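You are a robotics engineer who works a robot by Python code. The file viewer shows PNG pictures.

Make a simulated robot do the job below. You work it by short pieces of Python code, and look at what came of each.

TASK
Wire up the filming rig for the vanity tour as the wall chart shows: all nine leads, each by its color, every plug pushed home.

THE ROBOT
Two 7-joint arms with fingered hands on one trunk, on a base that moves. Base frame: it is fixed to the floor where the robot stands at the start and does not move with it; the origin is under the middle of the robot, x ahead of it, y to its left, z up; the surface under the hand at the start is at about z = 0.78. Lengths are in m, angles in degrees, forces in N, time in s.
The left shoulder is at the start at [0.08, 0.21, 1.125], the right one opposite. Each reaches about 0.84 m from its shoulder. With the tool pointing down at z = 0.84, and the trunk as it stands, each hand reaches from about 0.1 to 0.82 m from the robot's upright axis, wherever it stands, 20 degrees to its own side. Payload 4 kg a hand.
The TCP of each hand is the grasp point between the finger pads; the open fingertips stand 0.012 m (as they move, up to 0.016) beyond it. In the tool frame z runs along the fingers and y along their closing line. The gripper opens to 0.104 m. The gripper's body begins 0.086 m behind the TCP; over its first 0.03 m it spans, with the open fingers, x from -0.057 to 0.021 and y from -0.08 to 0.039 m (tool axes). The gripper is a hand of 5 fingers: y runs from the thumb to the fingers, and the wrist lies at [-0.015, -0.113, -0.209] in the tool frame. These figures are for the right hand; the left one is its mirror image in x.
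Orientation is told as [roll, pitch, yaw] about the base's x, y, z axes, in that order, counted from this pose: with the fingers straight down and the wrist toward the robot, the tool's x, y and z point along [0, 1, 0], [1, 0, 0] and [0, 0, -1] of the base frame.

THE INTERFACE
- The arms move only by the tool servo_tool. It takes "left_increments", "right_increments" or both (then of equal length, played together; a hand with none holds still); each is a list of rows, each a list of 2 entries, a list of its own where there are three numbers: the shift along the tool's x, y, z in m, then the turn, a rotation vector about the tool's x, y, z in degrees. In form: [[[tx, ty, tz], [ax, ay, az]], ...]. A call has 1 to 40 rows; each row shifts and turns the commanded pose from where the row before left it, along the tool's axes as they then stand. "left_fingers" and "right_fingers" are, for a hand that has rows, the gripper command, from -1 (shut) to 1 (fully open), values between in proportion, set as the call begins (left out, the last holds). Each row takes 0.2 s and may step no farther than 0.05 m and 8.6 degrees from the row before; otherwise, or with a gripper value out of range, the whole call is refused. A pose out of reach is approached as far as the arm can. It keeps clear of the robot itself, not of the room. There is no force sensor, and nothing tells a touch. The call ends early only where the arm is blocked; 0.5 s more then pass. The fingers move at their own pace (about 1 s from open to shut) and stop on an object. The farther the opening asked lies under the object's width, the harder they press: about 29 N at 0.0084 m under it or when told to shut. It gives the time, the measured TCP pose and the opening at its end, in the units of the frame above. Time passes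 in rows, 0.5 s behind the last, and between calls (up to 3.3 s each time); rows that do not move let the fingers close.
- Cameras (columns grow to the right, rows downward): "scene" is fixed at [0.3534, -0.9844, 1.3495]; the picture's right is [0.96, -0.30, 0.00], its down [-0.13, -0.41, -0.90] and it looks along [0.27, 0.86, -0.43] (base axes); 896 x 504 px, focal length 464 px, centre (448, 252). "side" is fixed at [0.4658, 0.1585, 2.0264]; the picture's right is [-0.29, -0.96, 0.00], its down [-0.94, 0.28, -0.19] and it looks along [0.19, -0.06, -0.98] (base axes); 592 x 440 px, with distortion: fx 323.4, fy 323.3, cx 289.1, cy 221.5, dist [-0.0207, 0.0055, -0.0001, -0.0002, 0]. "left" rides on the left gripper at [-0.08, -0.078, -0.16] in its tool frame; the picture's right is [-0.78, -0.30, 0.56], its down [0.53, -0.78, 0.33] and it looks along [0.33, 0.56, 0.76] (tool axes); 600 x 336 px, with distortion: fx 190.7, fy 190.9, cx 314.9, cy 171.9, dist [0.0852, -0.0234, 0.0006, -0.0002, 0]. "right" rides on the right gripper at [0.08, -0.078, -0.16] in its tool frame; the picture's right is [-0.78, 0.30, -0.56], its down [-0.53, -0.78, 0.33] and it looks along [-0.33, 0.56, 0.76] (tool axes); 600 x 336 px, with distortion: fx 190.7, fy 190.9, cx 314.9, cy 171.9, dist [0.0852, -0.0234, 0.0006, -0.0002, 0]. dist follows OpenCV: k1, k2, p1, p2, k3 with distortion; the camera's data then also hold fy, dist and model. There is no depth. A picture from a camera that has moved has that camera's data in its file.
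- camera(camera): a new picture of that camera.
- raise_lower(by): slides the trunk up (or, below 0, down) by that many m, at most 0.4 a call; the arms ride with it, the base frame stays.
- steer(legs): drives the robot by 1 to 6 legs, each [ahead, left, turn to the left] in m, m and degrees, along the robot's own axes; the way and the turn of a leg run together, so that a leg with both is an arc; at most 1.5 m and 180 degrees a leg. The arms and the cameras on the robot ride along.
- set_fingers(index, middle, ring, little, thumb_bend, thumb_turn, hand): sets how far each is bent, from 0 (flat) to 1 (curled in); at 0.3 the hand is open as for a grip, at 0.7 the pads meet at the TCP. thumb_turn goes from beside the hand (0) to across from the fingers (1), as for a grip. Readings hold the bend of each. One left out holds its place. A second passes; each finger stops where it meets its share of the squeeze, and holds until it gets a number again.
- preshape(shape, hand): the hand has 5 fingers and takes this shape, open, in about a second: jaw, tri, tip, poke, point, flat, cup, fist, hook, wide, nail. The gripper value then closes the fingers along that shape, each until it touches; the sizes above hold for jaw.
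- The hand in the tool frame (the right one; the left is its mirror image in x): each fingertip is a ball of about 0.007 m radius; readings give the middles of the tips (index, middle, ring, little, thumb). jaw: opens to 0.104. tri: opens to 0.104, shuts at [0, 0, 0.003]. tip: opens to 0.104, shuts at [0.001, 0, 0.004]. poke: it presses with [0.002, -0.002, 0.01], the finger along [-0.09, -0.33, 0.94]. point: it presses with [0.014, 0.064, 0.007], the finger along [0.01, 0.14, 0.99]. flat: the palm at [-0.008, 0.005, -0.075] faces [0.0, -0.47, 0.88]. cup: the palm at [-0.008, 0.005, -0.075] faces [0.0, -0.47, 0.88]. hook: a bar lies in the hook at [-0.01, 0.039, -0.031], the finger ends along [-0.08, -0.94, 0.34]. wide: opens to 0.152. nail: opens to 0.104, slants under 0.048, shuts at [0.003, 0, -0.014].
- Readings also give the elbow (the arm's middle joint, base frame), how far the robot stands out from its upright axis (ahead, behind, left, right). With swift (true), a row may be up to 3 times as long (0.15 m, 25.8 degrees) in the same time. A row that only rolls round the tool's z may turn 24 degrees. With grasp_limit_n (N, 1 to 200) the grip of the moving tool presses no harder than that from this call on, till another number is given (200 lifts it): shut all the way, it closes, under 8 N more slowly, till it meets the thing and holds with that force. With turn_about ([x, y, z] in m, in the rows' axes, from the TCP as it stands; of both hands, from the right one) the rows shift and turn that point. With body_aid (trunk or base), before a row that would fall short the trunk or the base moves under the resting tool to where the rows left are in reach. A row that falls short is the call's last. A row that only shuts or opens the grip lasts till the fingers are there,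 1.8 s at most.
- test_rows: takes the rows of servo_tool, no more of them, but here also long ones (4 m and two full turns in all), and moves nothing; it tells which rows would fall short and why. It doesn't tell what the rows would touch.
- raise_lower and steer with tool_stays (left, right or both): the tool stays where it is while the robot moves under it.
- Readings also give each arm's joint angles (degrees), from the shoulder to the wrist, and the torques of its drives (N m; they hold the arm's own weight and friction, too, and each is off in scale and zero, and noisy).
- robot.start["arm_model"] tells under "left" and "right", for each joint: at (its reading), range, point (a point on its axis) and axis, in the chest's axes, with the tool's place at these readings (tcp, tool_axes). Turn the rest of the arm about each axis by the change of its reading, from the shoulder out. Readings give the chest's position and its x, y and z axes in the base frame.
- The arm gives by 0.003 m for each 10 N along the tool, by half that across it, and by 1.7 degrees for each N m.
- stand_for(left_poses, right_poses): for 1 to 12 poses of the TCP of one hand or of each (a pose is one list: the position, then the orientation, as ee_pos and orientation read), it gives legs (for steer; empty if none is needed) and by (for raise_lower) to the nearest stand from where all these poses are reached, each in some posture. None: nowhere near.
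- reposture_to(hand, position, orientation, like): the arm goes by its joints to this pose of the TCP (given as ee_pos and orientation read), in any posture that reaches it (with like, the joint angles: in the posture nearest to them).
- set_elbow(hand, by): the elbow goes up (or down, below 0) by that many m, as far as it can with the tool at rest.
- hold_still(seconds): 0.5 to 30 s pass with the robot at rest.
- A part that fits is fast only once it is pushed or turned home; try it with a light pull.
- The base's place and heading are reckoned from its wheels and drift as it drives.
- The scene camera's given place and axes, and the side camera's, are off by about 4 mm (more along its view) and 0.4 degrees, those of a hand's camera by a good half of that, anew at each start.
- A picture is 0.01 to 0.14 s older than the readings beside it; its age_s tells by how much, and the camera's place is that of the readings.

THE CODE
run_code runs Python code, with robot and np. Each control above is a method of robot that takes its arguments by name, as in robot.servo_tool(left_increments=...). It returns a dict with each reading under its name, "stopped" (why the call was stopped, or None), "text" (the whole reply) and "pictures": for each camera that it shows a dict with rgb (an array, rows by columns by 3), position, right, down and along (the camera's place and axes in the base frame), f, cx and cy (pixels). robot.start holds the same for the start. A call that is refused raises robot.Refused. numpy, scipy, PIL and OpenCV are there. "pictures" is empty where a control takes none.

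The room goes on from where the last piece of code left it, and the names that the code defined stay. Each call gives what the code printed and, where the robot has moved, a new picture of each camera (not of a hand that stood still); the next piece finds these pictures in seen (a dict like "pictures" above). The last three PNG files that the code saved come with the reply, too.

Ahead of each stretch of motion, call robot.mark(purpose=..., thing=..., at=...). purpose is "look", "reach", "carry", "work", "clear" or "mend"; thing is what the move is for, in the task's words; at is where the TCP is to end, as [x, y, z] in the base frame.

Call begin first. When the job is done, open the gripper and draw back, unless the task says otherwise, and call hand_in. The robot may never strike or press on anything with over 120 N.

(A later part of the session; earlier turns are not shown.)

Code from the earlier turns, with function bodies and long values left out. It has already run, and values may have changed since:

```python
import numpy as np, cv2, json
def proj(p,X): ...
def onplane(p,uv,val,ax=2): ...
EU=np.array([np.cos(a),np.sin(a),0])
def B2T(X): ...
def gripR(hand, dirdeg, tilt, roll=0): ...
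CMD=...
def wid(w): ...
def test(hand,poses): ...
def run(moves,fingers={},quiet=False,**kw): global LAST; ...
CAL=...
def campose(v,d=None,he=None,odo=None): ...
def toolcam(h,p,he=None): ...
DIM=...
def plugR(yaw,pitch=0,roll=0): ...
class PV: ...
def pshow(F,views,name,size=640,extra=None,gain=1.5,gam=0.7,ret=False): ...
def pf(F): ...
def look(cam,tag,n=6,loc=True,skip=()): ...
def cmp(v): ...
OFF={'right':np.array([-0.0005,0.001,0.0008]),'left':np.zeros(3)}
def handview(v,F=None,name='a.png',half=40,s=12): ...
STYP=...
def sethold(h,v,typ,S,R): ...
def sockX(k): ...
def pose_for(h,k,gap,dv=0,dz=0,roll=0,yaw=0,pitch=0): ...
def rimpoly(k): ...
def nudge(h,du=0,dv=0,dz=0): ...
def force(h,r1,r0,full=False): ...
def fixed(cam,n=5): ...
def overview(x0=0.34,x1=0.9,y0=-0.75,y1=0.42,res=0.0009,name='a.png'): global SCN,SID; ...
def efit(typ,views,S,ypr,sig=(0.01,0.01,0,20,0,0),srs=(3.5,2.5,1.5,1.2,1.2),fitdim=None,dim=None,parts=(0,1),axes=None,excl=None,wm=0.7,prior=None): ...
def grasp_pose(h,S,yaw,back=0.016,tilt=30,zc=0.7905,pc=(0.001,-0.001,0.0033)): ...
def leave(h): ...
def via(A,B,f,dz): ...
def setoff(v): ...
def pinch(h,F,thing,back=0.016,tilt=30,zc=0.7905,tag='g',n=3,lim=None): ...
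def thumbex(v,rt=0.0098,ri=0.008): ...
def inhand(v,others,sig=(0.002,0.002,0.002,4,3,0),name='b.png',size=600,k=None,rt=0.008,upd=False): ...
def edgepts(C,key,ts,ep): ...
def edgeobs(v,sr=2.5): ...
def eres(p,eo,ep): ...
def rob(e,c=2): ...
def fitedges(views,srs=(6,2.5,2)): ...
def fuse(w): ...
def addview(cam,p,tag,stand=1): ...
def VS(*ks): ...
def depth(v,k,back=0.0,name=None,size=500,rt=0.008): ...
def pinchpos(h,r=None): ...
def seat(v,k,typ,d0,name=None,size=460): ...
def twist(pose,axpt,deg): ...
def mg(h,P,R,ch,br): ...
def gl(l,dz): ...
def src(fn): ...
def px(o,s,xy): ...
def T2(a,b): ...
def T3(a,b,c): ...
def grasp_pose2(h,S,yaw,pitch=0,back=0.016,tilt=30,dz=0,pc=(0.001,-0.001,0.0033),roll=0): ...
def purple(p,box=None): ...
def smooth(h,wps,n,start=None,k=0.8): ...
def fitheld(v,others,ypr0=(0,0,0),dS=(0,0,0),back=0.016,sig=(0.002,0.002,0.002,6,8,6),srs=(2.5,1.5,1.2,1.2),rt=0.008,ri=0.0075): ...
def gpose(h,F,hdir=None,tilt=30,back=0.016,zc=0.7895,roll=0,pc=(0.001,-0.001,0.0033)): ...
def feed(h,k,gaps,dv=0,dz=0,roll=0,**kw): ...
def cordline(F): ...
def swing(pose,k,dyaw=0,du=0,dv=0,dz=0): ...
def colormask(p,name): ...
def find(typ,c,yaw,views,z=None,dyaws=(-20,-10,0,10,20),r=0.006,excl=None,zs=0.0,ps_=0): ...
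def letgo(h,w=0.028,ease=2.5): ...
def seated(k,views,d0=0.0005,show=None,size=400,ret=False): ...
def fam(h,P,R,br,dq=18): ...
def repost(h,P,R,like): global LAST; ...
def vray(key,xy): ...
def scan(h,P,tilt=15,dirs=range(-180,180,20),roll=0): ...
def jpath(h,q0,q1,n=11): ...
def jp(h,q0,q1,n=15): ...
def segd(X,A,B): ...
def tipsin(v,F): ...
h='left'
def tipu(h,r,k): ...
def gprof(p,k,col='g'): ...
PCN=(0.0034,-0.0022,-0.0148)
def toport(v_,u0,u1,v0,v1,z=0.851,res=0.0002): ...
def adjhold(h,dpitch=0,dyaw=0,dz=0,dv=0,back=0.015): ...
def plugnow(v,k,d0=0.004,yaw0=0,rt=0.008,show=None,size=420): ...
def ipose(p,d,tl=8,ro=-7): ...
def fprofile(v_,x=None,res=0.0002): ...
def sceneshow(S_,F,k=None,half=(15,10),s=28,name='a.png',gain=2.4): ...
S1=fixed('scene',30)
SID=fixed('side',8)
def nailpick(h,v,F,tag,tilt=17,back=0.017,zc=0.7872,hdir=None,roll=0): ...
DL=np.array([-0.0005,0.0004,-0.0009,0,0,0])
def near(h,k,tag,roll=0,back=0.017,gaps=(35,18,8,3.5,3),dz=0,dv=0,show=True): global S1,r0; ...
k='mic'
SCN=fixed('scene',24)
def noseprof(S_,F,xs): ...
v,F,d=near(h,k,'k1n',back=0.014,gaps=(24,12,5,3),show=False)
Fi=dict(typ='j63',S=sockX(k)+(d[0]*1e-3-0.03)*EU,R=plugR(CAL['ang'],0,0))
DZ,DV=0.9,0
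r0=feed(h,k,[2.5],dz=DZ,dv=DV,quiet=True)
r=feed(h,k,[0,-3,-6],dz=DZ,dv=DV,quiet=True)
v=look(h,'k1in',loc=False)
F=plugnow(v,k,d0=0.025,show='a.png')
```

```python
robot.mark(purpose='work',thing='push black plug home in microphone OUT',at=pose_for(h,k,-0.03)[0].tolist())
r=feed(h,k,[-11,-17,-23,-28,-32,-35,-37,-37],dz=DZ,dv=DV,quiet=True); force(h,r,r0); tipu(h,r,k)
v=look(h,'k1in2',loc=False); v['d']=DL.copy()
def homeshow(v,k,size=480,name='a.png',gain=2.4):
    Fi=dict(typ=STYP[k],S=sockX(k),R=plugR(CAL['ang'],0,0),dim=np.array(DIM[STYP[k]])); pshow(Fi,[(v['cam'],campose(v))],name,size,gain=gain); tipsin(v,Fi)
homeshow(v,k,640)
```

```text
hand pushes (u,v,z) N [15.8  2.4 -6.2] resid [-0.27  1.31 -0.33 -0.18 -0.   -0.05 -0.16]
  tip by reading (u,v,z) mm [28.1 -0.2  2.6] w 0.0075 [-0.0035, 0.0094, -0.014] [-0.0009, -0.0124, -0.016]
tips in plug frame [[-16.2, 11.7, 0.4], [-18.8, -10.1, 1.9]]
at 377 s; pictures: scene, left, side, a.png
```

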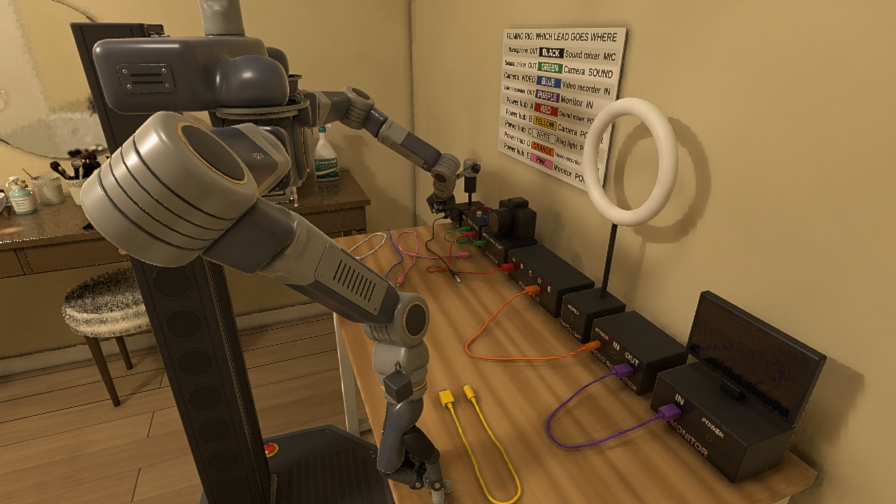

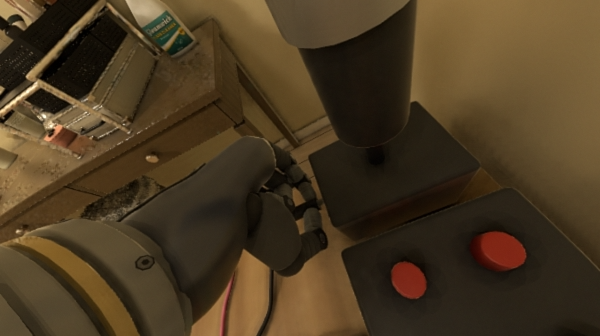

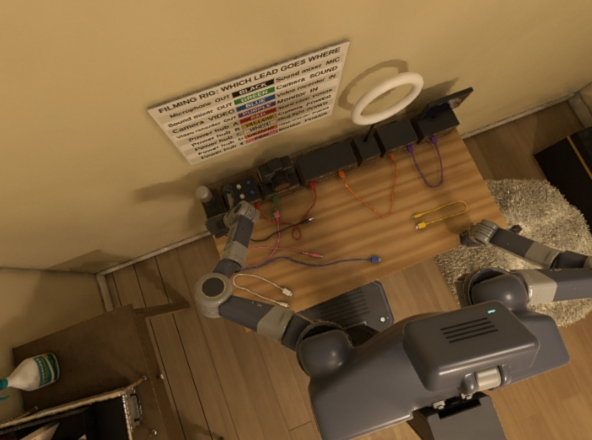

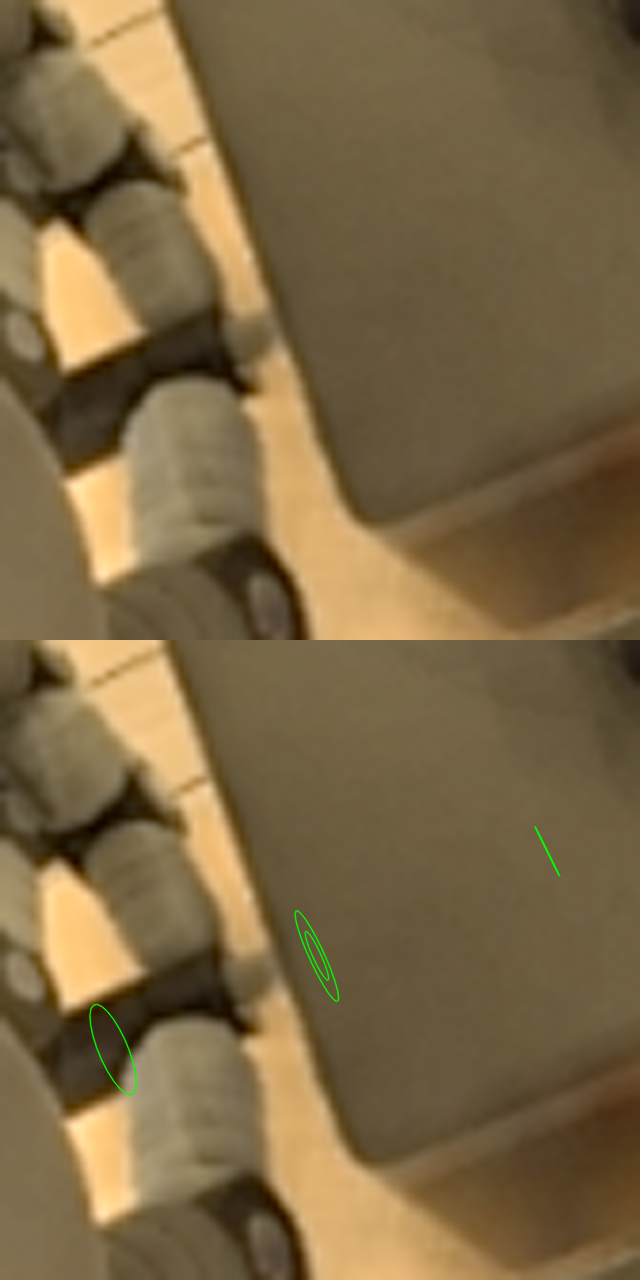

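```python
robot.mark(purpose='mend',thing='black plug in microphone OUT: grip anew behind its body',at=nudge(h,-37)[0].tolist())
r=run({h:[nudge(h,-5),nudge(h,-9)]},quiet=True); force(h,r,r0)
r=run({h:[nudge(h,0),nudge(h,0)]},{h:wid(0.018)},quiet=True)
v=look(h,'k1o',loc=False); v['d']=DL.copy()
F=plugnow(v,k,d0=0.011,show='a.png',size=560); tipsin(v,F)
```

```text
hand pushes (u,v,z) N [ 3.   1.  -4.4] resid [ 0.21  1.31 -0.35  0.15  0.04 -0.07 -0.05]
shoulder gap mm 10.1 +- 0.6 sc 0.13 tip-socket (u,v,z) mm [19.85  0.79  0.  ] yaw,pitch,roll [-0.1 -0.   0. ]
tips in plug frame [[-8.3, 18.1, -1.2], [-7.0, -14.9, -0.3]]
at 379 s; pictures: scene, left, side, a.png
```

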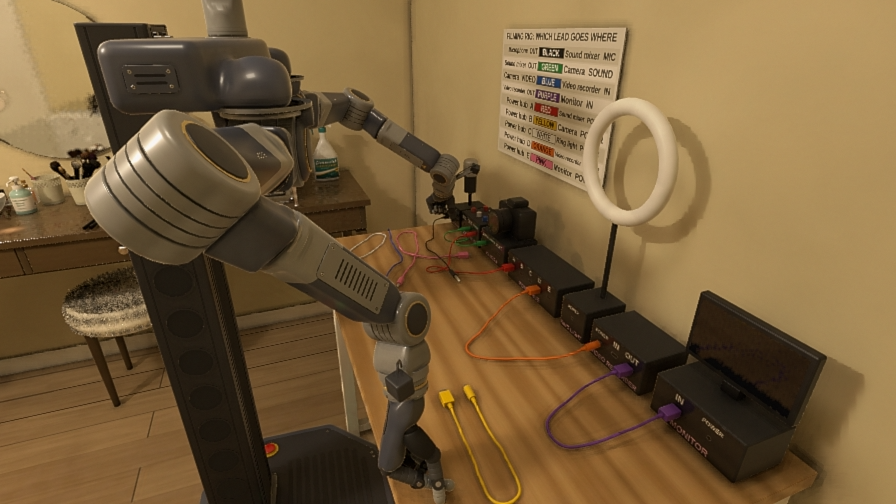

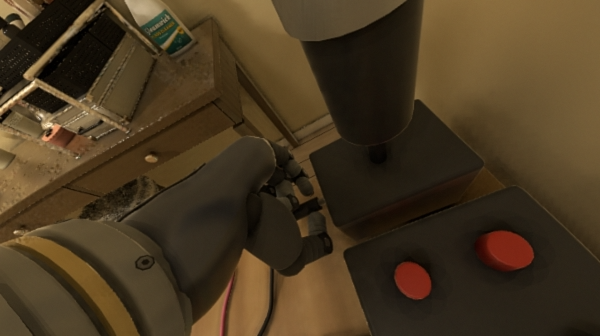

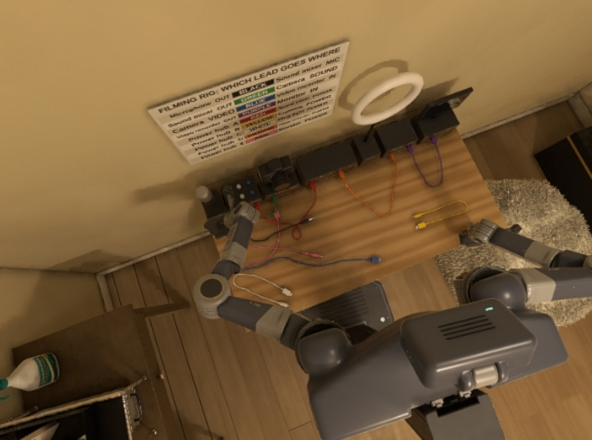

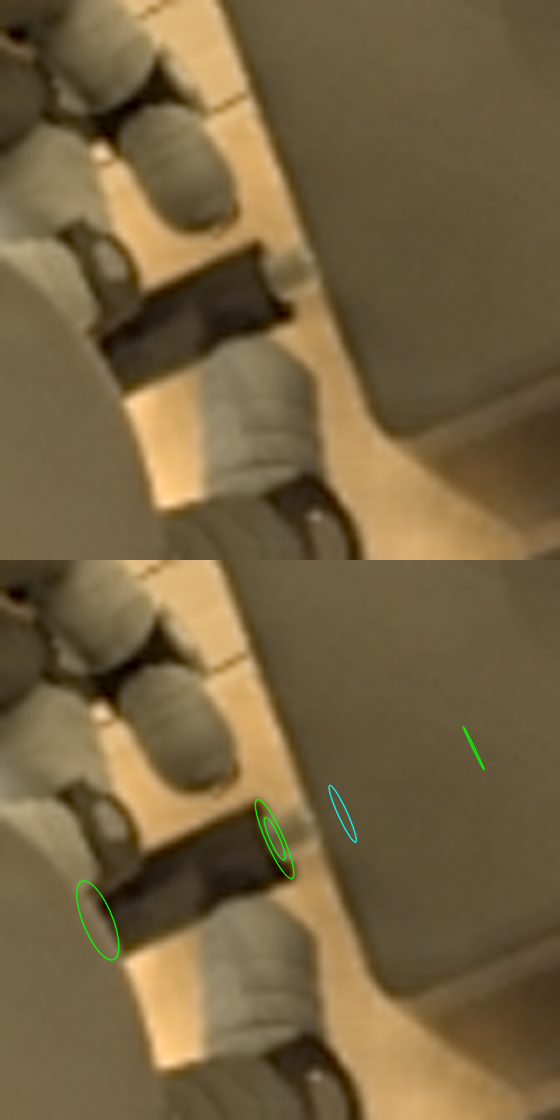

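```python
r=run({h:[nudge(h,-14,0,0.5),nudge(h,-28,0,1.0)]},quiet=True)
rb=run({h:[nudge(h,0)]*2},{h:-1},quiet=True,grasp_limit_n=14)
v=look(h,'k1b',loc=False); v['d']=DL.copy(); tipsin(v,F); print(rb['left_width'])
robot.mark(purpose='work',thing='push black plug home in microphone OUT',at=nudge(h,12)[0].tolist())
r=run({h:[nudge(h,du) for du in (3,6,9,12,15,17,17)]},quiet=True); force(h,r,rb)
v=look(h,'k1b2',loc=False); v['d']=DL.copy()
F=plugnow(v,k,d0=0.004,show='a.png',size=560); tipsin(v,F)
```

```text
tips in plug frame [[-34.7, 6.6, 0.5], [-36.2, -7.8, 2.7]]
0.0011
hand pushes (u,v,z) N [11.5  0.4 -2.3] resid [-0.54  0.23  0.31 -0.7   0.07  0.02 -0.15]
shoulder gap mm 2.0 +- 3.0 sc 0.16 tip-socket (u,v,z) mm [28.01  0.43  0.  ] yaw,pitch,roll [-0. -0.  0.]
tips in plug frame [[-31.5, 6.9, -0.4], [-32.9, -7.1, 0.8]]
at 383 s; pictures: scene, left, side, a.png
```

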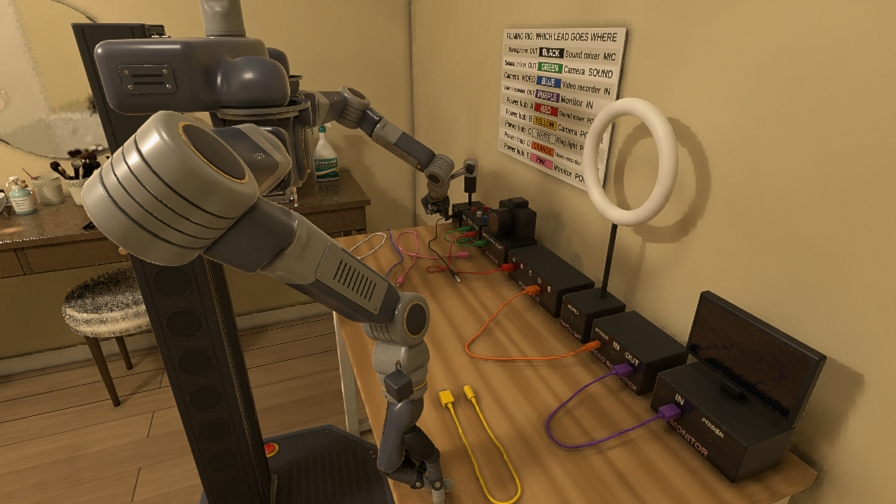

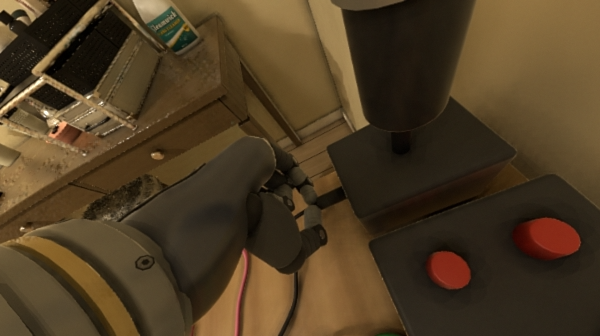

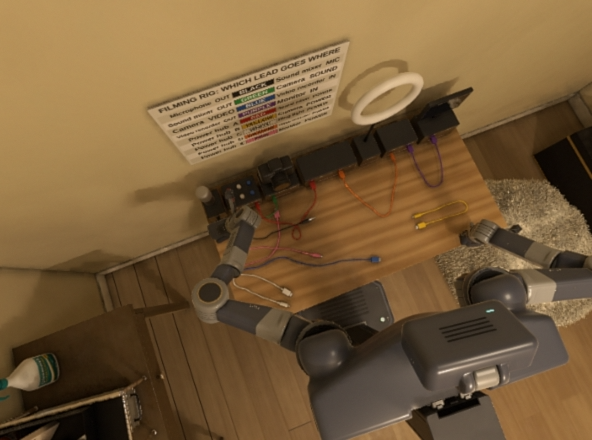

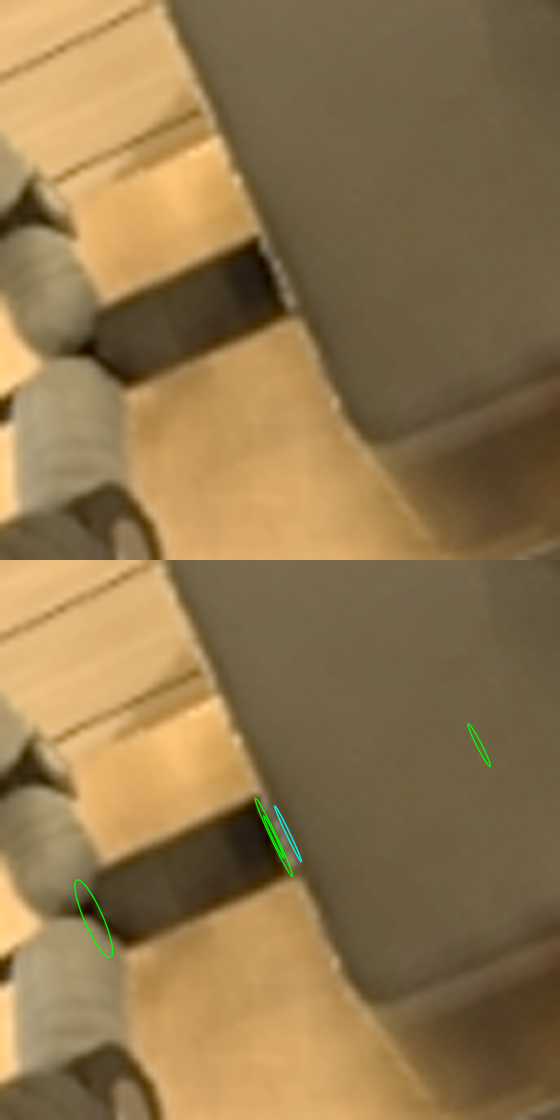

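```python
r1=r
r=run({h:[nudge(h,du) for du in (2,3.5,3.5)]},quiet=True); force(h,r,rb)
v=look(h,'k1b3',loc=False); v['d']=DL.copy(); print('advance mm',np.round(B2T(np.array(r['left_ee_pos'])-r1['left_ee_pos'])*1e3,1))
homeshow(v,k,480,'a.png')
r=run({h:[nudge(h,du) for du in (-6,-12,-12)]},quiet=True); force(h,r,rb)
v=look(h,'k1pull',loc=False); v['d']=DL.copy(); homeshow(v,k,480,'b.png')
overview(0.52,0.85,-0.15,0.42,0.0005,'c.png')
```

```text
hand pushes (u,v,z) N [17.3  1.  -1.4] resid [-0.77  0.09  0.19 -0.65 -0.01  0.04 -0.19]
advance mm [0.2 0.1 0.2]
tips in plug frame [[-33.3, 7.6, 0.0], [-34.7, -6.5, 1.3]]
hand pushes (u,v,z) N [-2.2  0.1 -1.5] resid [-0.02 -0.35  0.02  0.05 -0.04  0.01  0.  ]
tips in plug frame [[-35.0, 7.4, 1.7], [-36.5, -6.6, 2.9]]
at 385 s; pictures: scene, side, a.png, b.png, c.png
```

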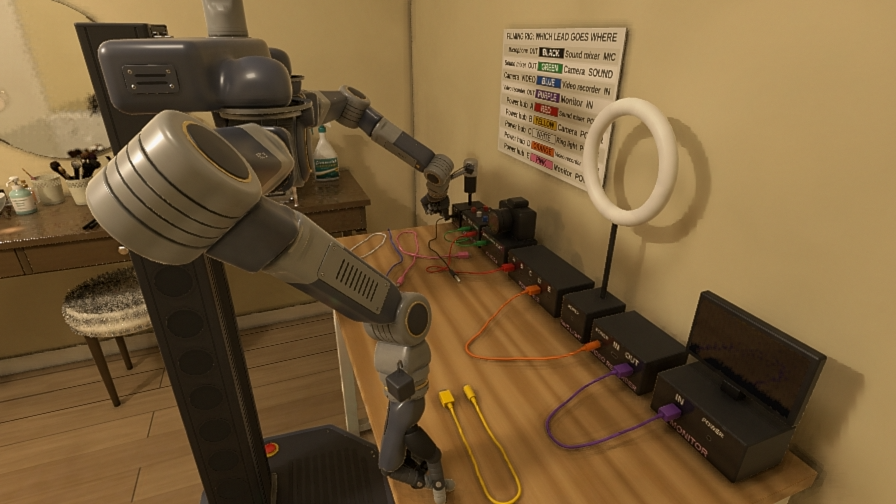

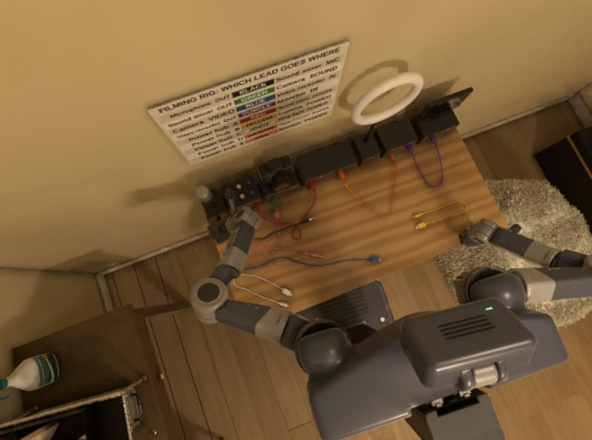

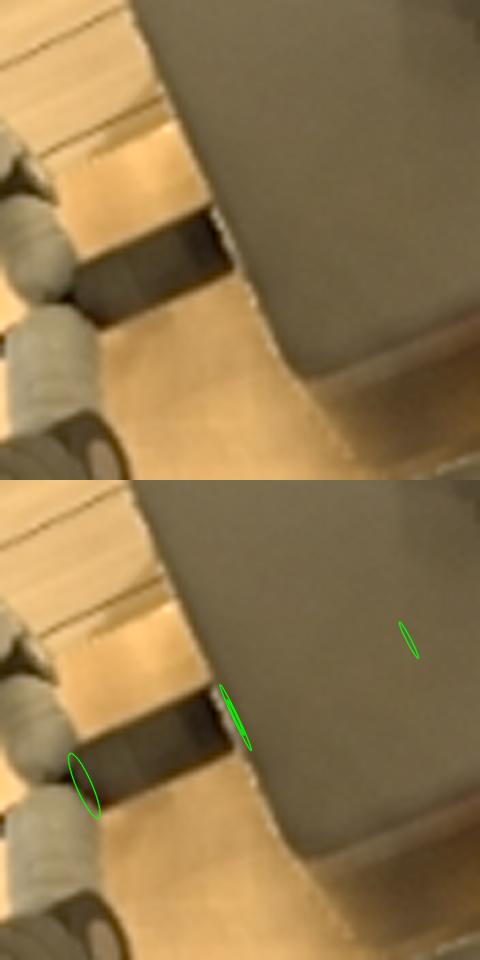

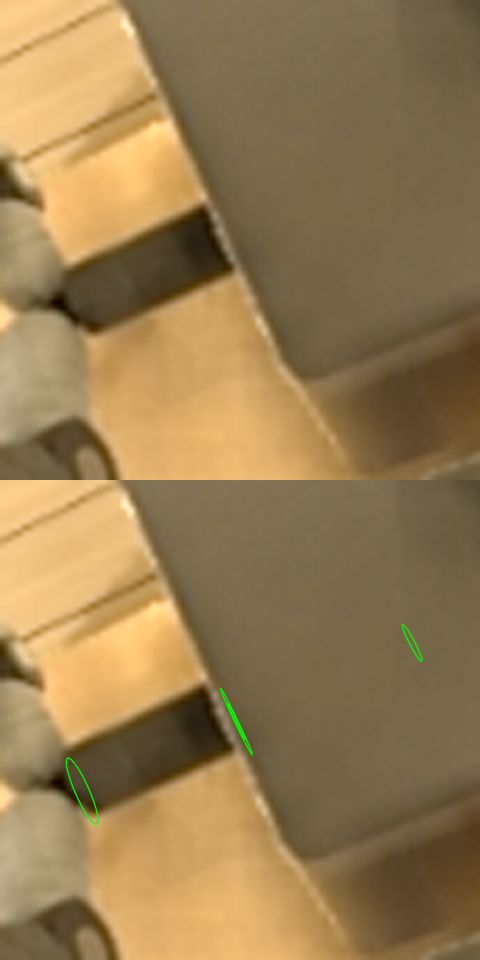

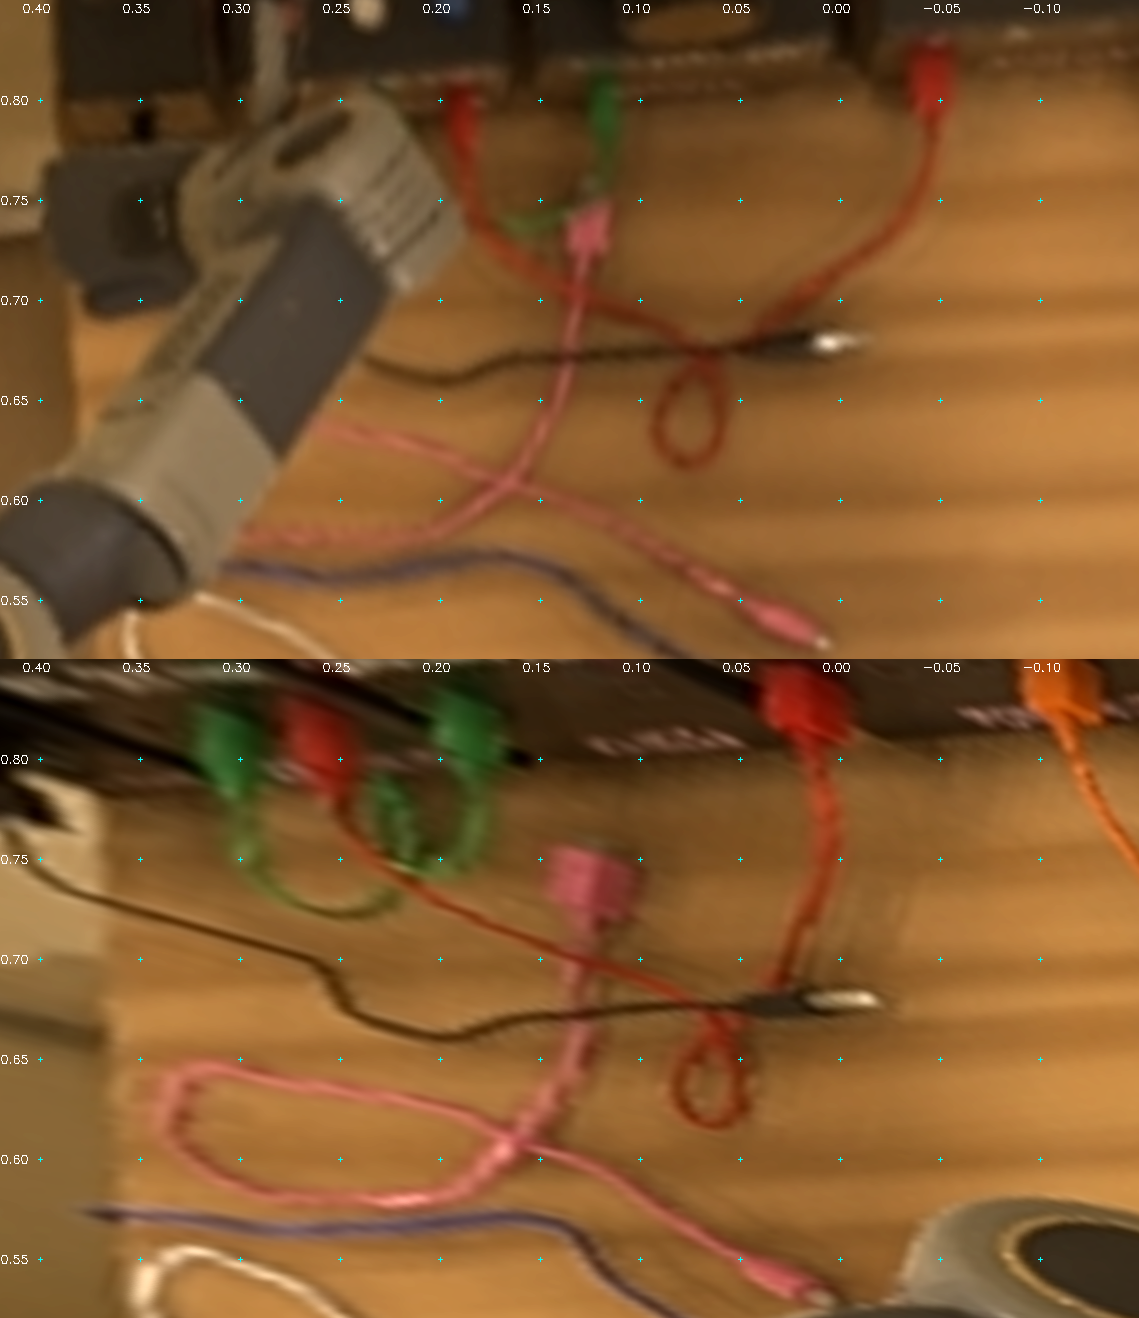

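```python
vs=[('scene',SCN),('side',SID)]
K2=find('j63',(0.679,0.014),-85,vs,dyaws=(-5,0,5),r=0.003); pf(K2)
ch=np.array(r['chest position']); OFF[h]=np.array([-0.0003,-0.0003,-0.0016])
Pg,Rg=gpose(h,K2,hdir=-80,tilt=14,back=0.014,zc=0.7875,pc=PCN,roll=-2); print(mg(h,Pg,Rg,ch,1))
P,R=nudge(h,1.5)
W=[(P-0.008*EU+[0,0,0.028],R),(np.array([0.715,0.22,0.855]),gripR(h,-25,15,-2)),(np.array([0.685,0.08,0.83]),gripR(h,-68,14,-3)),(Pg+[0,0,0.032],Rg)]
ps=smooth(h,W,15,start=(P,R),k=0.5); t=test(h,[(P,R)]+ps+[(Pg,Rg)]); print(len(ps),t)
if t.startswith('every row'):
    robot.mark(purpose='clear',thing='black plug in microphone OUT',at=(P-0.008*EU+[0,0,0.028]).tolist())
    r=run({h:[(P,R)]*2},{h:wid(0.019)},quiet=True)
    robot.mark(purpose='reach',thing='black lead, second plug',at=Pg.tolist())
    r=run({h:ps})
    v=look(h,'k2h'); cmp(v); SCN=fixed('scene',12)
    vs=[(h,campose(v)),('scene',SCN)]
    K2=efit('j63',vs,K2['S'],K2['ypr'],sig=(0.004,0.004,0.002,6,3,0),excl={h:thumbex(v,0.008)}); pf(K2); tipsin(v,K2)
    pshow(K2,vs,'a.png',560)
```

```text
j63 S [0.6784 0.0136 0.787 ] ypr [-85.   0.   0.] dim [28.  11.8 11.8 30.   6.4  6.4] sd [0.43 1.69 0.  ] [1.4 0.  0. ] 0.27
0[102, -163, 50, -56]
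16 every row is in reach
left fingertips at the last pose, as now bent (base frame): [[0.684, 0.028, 0.787], [0.675, 0.049, 0.828], [0.669, 0.067, 0.83], [0.666, 0.079, 0.833], [0.669, 0.028, 0.789]]
left t 389.0 stop None pos [0.6778 0.0273 0.8059] err mm [-1.4 -0.6  0.1] rot err [ 0.21 -0.06  0.29] w 0.0197
   q [37.2, 82.7, -130.5, 106.5, -159.2, 51.4, -56.2] elbow [0.5275, 0.3177, 1.1754] chest [0.2243, -0.083, 1.2023] tips [-0.0029, 0.0175, -0.0135] [-0.0038, -0.0178, -0.0157]
loc left k2h ['mic', 'mixMIC', 'mixOUT', 'mixPOW', 'camSND', 'camPOW', 'camVID', 'A', 'B', 'C', 'nMic', 'nHub1', 'nHub2'] rms 0.06 d [ 0.1  0.7 -1.5] [-0.06  0.04 -0.14] sd [0.25 0.19 0.3 ]
vision-cmd [-0.6 -0.2 -2.4] [ 0.18 -0.02  0.15] read-cmd [-1.4 -0.6  0.1] cam-cmd [-0.7 -0.6 -0.8] fk-cmd [-2.7 -1.  -0. ]
j63 S [0.6799 0.0141 0.7854] ypr [-82.   -0.4   0. ] dim [28.  11.8 11.8 30.   6.4  6.4] sd [0.42 0.54 1.07] [1.1 2.4 0. ] 0.42
tips in plug frame [[-14.9, 18.5, 31.1], [-13.2, -16.7, 34.7]]
at 389 s; pictures: scene, left, side, a.png
```

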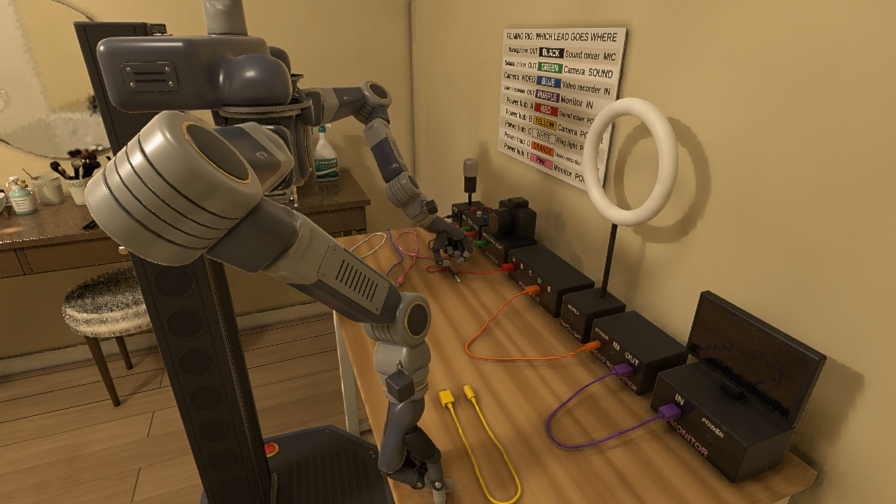

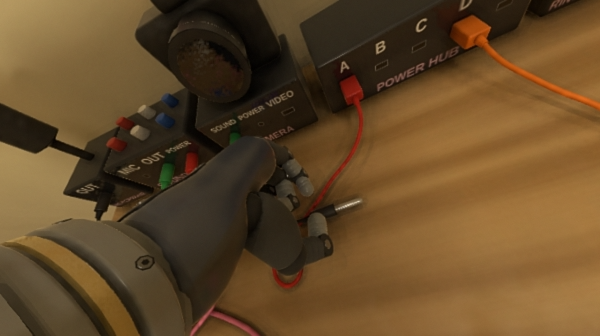

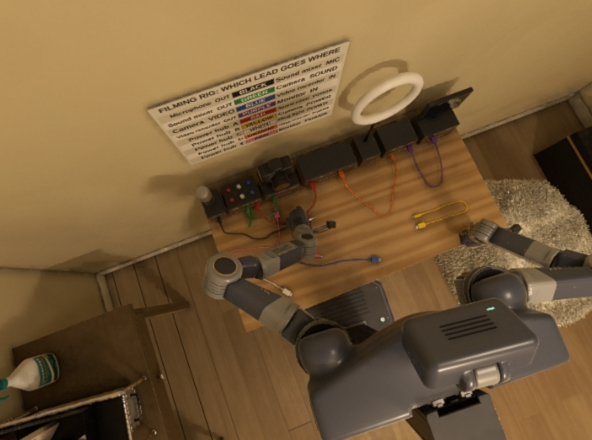

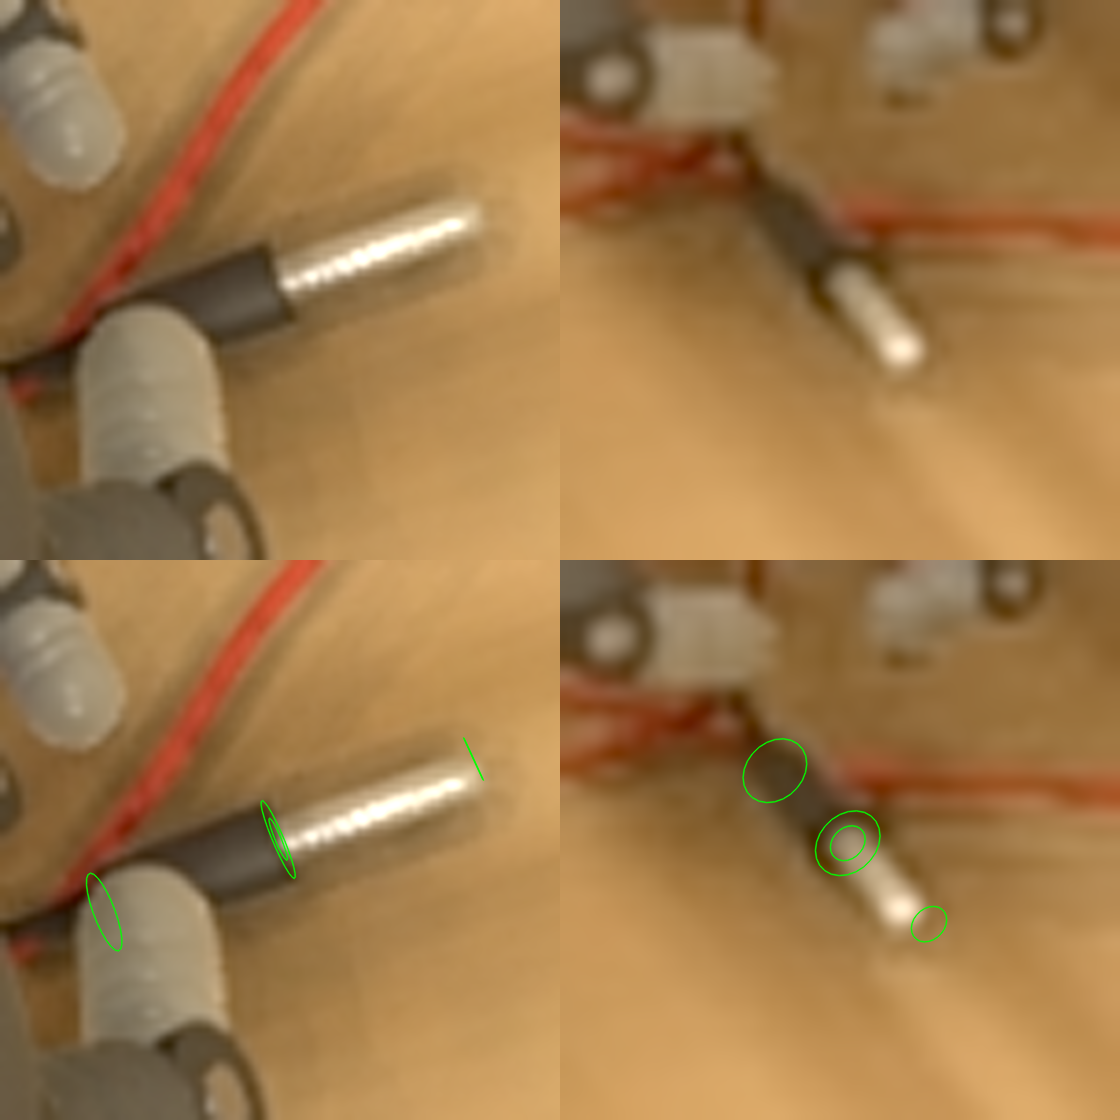

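```python
K2=efit('j63',[(h,campose(v))],np.r_[K2['S'][:2],0.7866],[K2['ypr'][0],0,0],sig=(0.004,0.004,0.0,6,0,0),excl={h:thumbex(v,0.008)}); pf(K2)
setoff(v); OFF[h][2]=-0.0020
def gp(back,dz=0,dl=0):
    P,R=gpose(h,K2,hdir=-80,tilt=14,back=back,zc=0.7877+dz,pc=(0.0034,0.0,-0.0148),roll=-2); return P+dl*K2['R'][:,1],R
ps=[gp(0.010,0.024,-0.001),gp(0.004,0.012,-0.0014),gp(0.003,0.003,-0.0014),gp(0.006,0.0003,-0.0014),gp(0.012,0,-0.0014),gp(0.0165,0,-0.0010)]
r=run({h:ps},{h:wid(0.016)})
v=look(h,'k2d'); cmp(v)
F=efit('j63',[(h,campose(v))],K2['S'],K2['ypr'],sig=(0.004,0.004,0.0,6,0,0),excl={h:thumbex(v,0.008)}); pf(F); tipsin(v,F); handview(v,F,'a.png',55,5)
```

```text
j63 S [0.6795 0.0139 0.7866] ypr [-82.   0.   0.] dim [28.  11.8 11.8 30.   6.4  6.4] sd [0.16 0.54 0.  ] [0.6 0.  0. ] 0.46
left t 390.4 stop None pos [0.6762 0.0279 0.7748] err mm [-0.2 -2.1  0.3] rot err [-0.16 -0.23  0.11] w 0.0174
   q [37.3, 77.7, -133.0, 102.4, -164.7, 50.1, -54.6] elbow [0.5309, 0.3164, 1.1524] chest [0.224, -0.0829, 1.2024] tips [-0.0038, 0.0162, -0.0139] [-0.0027, -0.0166, -0.0154]
loc left k2d ['mic', 'mixMIC', 'mixOUT', 'mixPOW', 'camSND', 'camPOW', 'camVID', 'A', 'nMic', 'nCam', 'nHub1', 'nHub2'] rms 0.07 d [-0.   1.6 -0.9] [-0.    0.01 -0.04] sd [0.23 0.16 0.3 ]
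vision-cmd [ 0.4 -0.9 -1.8] [-0.01 -0.22  0.08] read-cmd [-0.2 -2.1  0.3] cam-cmd [ 0.4 -2.4 -0.9] fk-cmd [-1.2 -1.2  0.5]
j63 S [0.6797 0.0105 0.7866] ypr [-90.   0.   0.] dim [28.  11.8 11.8 30.   6.4  6.4] sd [0.15 0.63 0.  ] [0.8 0.  0. ] 0.44
tips in plug frame [[-21.2, 13.4, 0.0], [-16.9, -19.1, 2.2]]
at 390 s; pictures: scene, left, side, a.png
```

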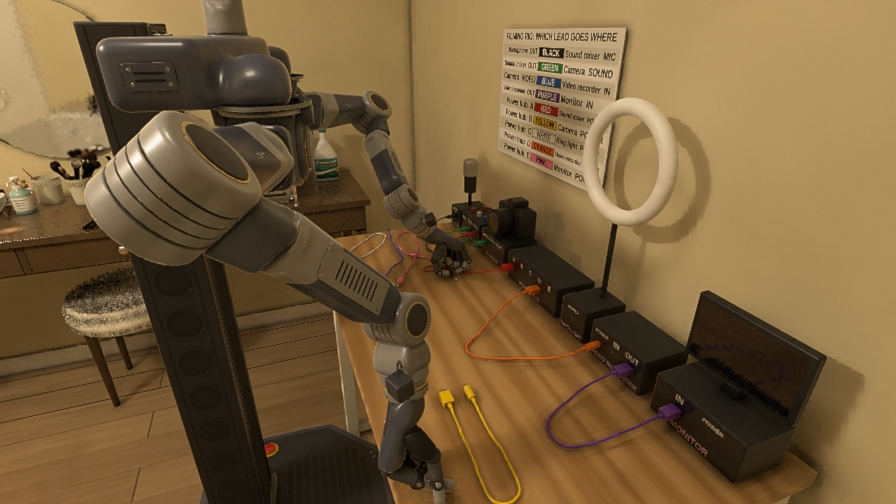

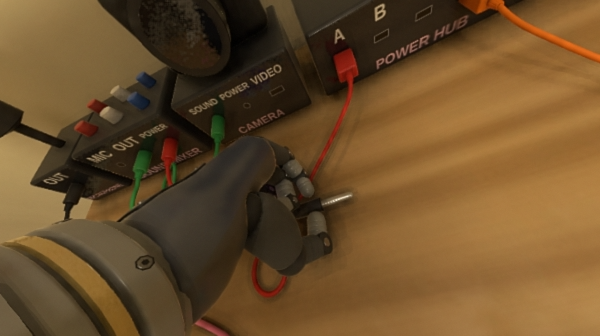

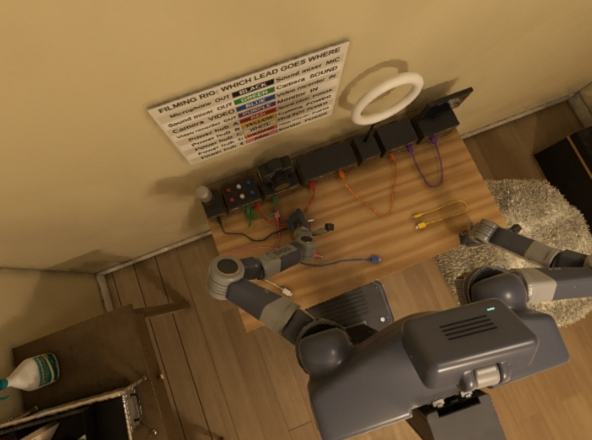

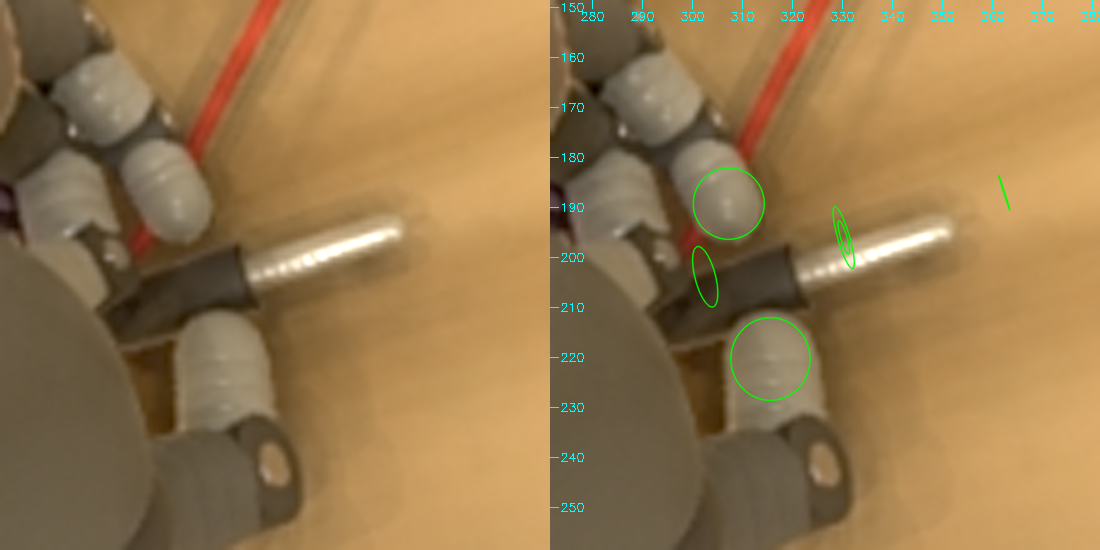

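```python
p=campose(v); o=(int(round(proj(toolcam(h,p),[-0.01,0,0.004])[0][0]))-55,0)
A_=onplane(p,[[321.5,204.5]],0.7866)[0]; B_=onplane(p,[[352,194.3]],0.7866)[0]; y0=np.degrees(np.arctan2(*(B_-A_)[[1,0]])); print(A_,B_,y0)
F=efit('j63',[(h,p)],A_,[y0,0,0],sig=(0.002,0.002,0.0,4,0,0),srs=(1.5,1.2,1.2),excl={h:thumbex(v,0.008)}); pf(F); tipsin(v,F); handview(v,F,'a.png',55,5)
```

```text
[0.674  0.0201 0.7866] [ 0.6757 -0.0091  0.7866] -86.64354410632158
j63 S [0.6747 0.0211 0.7866] ypr [-87.3   0.    0. ] dim [28.  11.8 11.8 30.   6.4  6.4] sd [0.16 0.66 0.  ] [0.6 0.  0. ] 0.29
tips in plug frame [[-9.7, 18.9, 0.0], [-7.0, -13.7, 2.2]]
at 390 s; pictures: a.png
```

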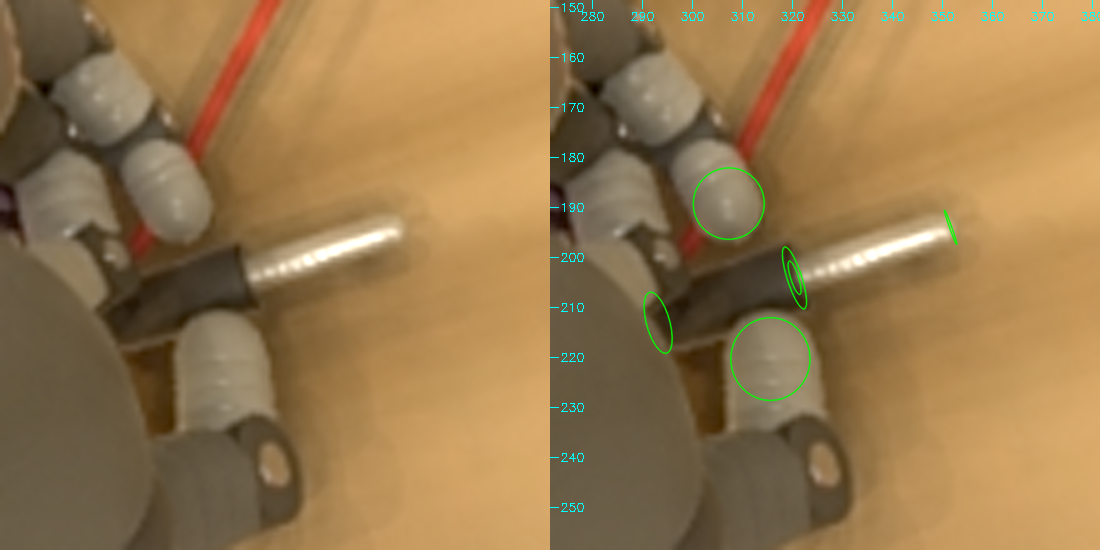

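```python
P,R=CMD[h]; R2=gripR(h,-80,14,-3.5); c=P+R@np.array([-0.0034,0,-0.0148]); P2=c-R2@np.array([-0.0034,0,-0.0148])-0.0045*F['R'][:,0]+[0,0,-0.0004]
r=run({h:[(P2,R2)]},quiet=True)
r=run({h:[(P2,R2)]*3},{h:-1},grasp_limit_n=5)
v=look(h,'k2g'); cmp(v)
F=find('j63',F['S'][:2],F['ypr'][0]+3,[(h,campose(v))],z=0.7866,dyaws=(-4,0,4),r=0.002,excl={h:thumbex(v,0.008)}); pf(F); tipsin(v,F); handview(v,F,'a.png',55,5)
```

```text
left t 392.6 stop None pos [0.6776 0.0356 0.7736] err mm [ 1.9  1.2 -0.5] rot err [-0.05 -0.31  0.01] w 0.0098
   q [37.8, 79.0, -133.2, 102.0, -162.3, 47.7, -55.7] elbow [0.5279, 0.3199, 1.1595] chest [0.2241, -0.0828, 1.2024] tips [-0.004, 0.0104, -0.0148] [-0.0032, -0.0126, -0.0163]
loc left k2g ['mic', 'mixMIC', 'mixOUT', 'mixPOW', 'camSND', 'camPOW', 'camVID', 'A', 'nMic', 'nCam', 'nHub1', 'nHub2'] rms 0.08 d [-0.3  0.6 -0.2] [-0.01  0.02 -0.03] sd [0.23 0.15 0.29]
vision-cmd [ 1.6  0.4 -1.9] [-0.04 -0.33 -0.06] read-cmd [ 1.9  1.2 -0.5] cam-cmd [ 1.9 -0.1 -1.6] fk-cmd [ 0.1 -0.4  0.8]
j63 S [0.6787 0.0238 0.7866] ypr [-83.4   0.    0. ] dim [28.  11.8 11.8 30.   6.4  6.4] sd [0.17 0.61 0.  ] [0.6 0.  0. ] 0.52
tips in plug frame [[-11.5, 11.2, 0.4], [-11.3, -11.7, 2.9]]
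at 393 s; pictures: scene, left, side, a.png
```

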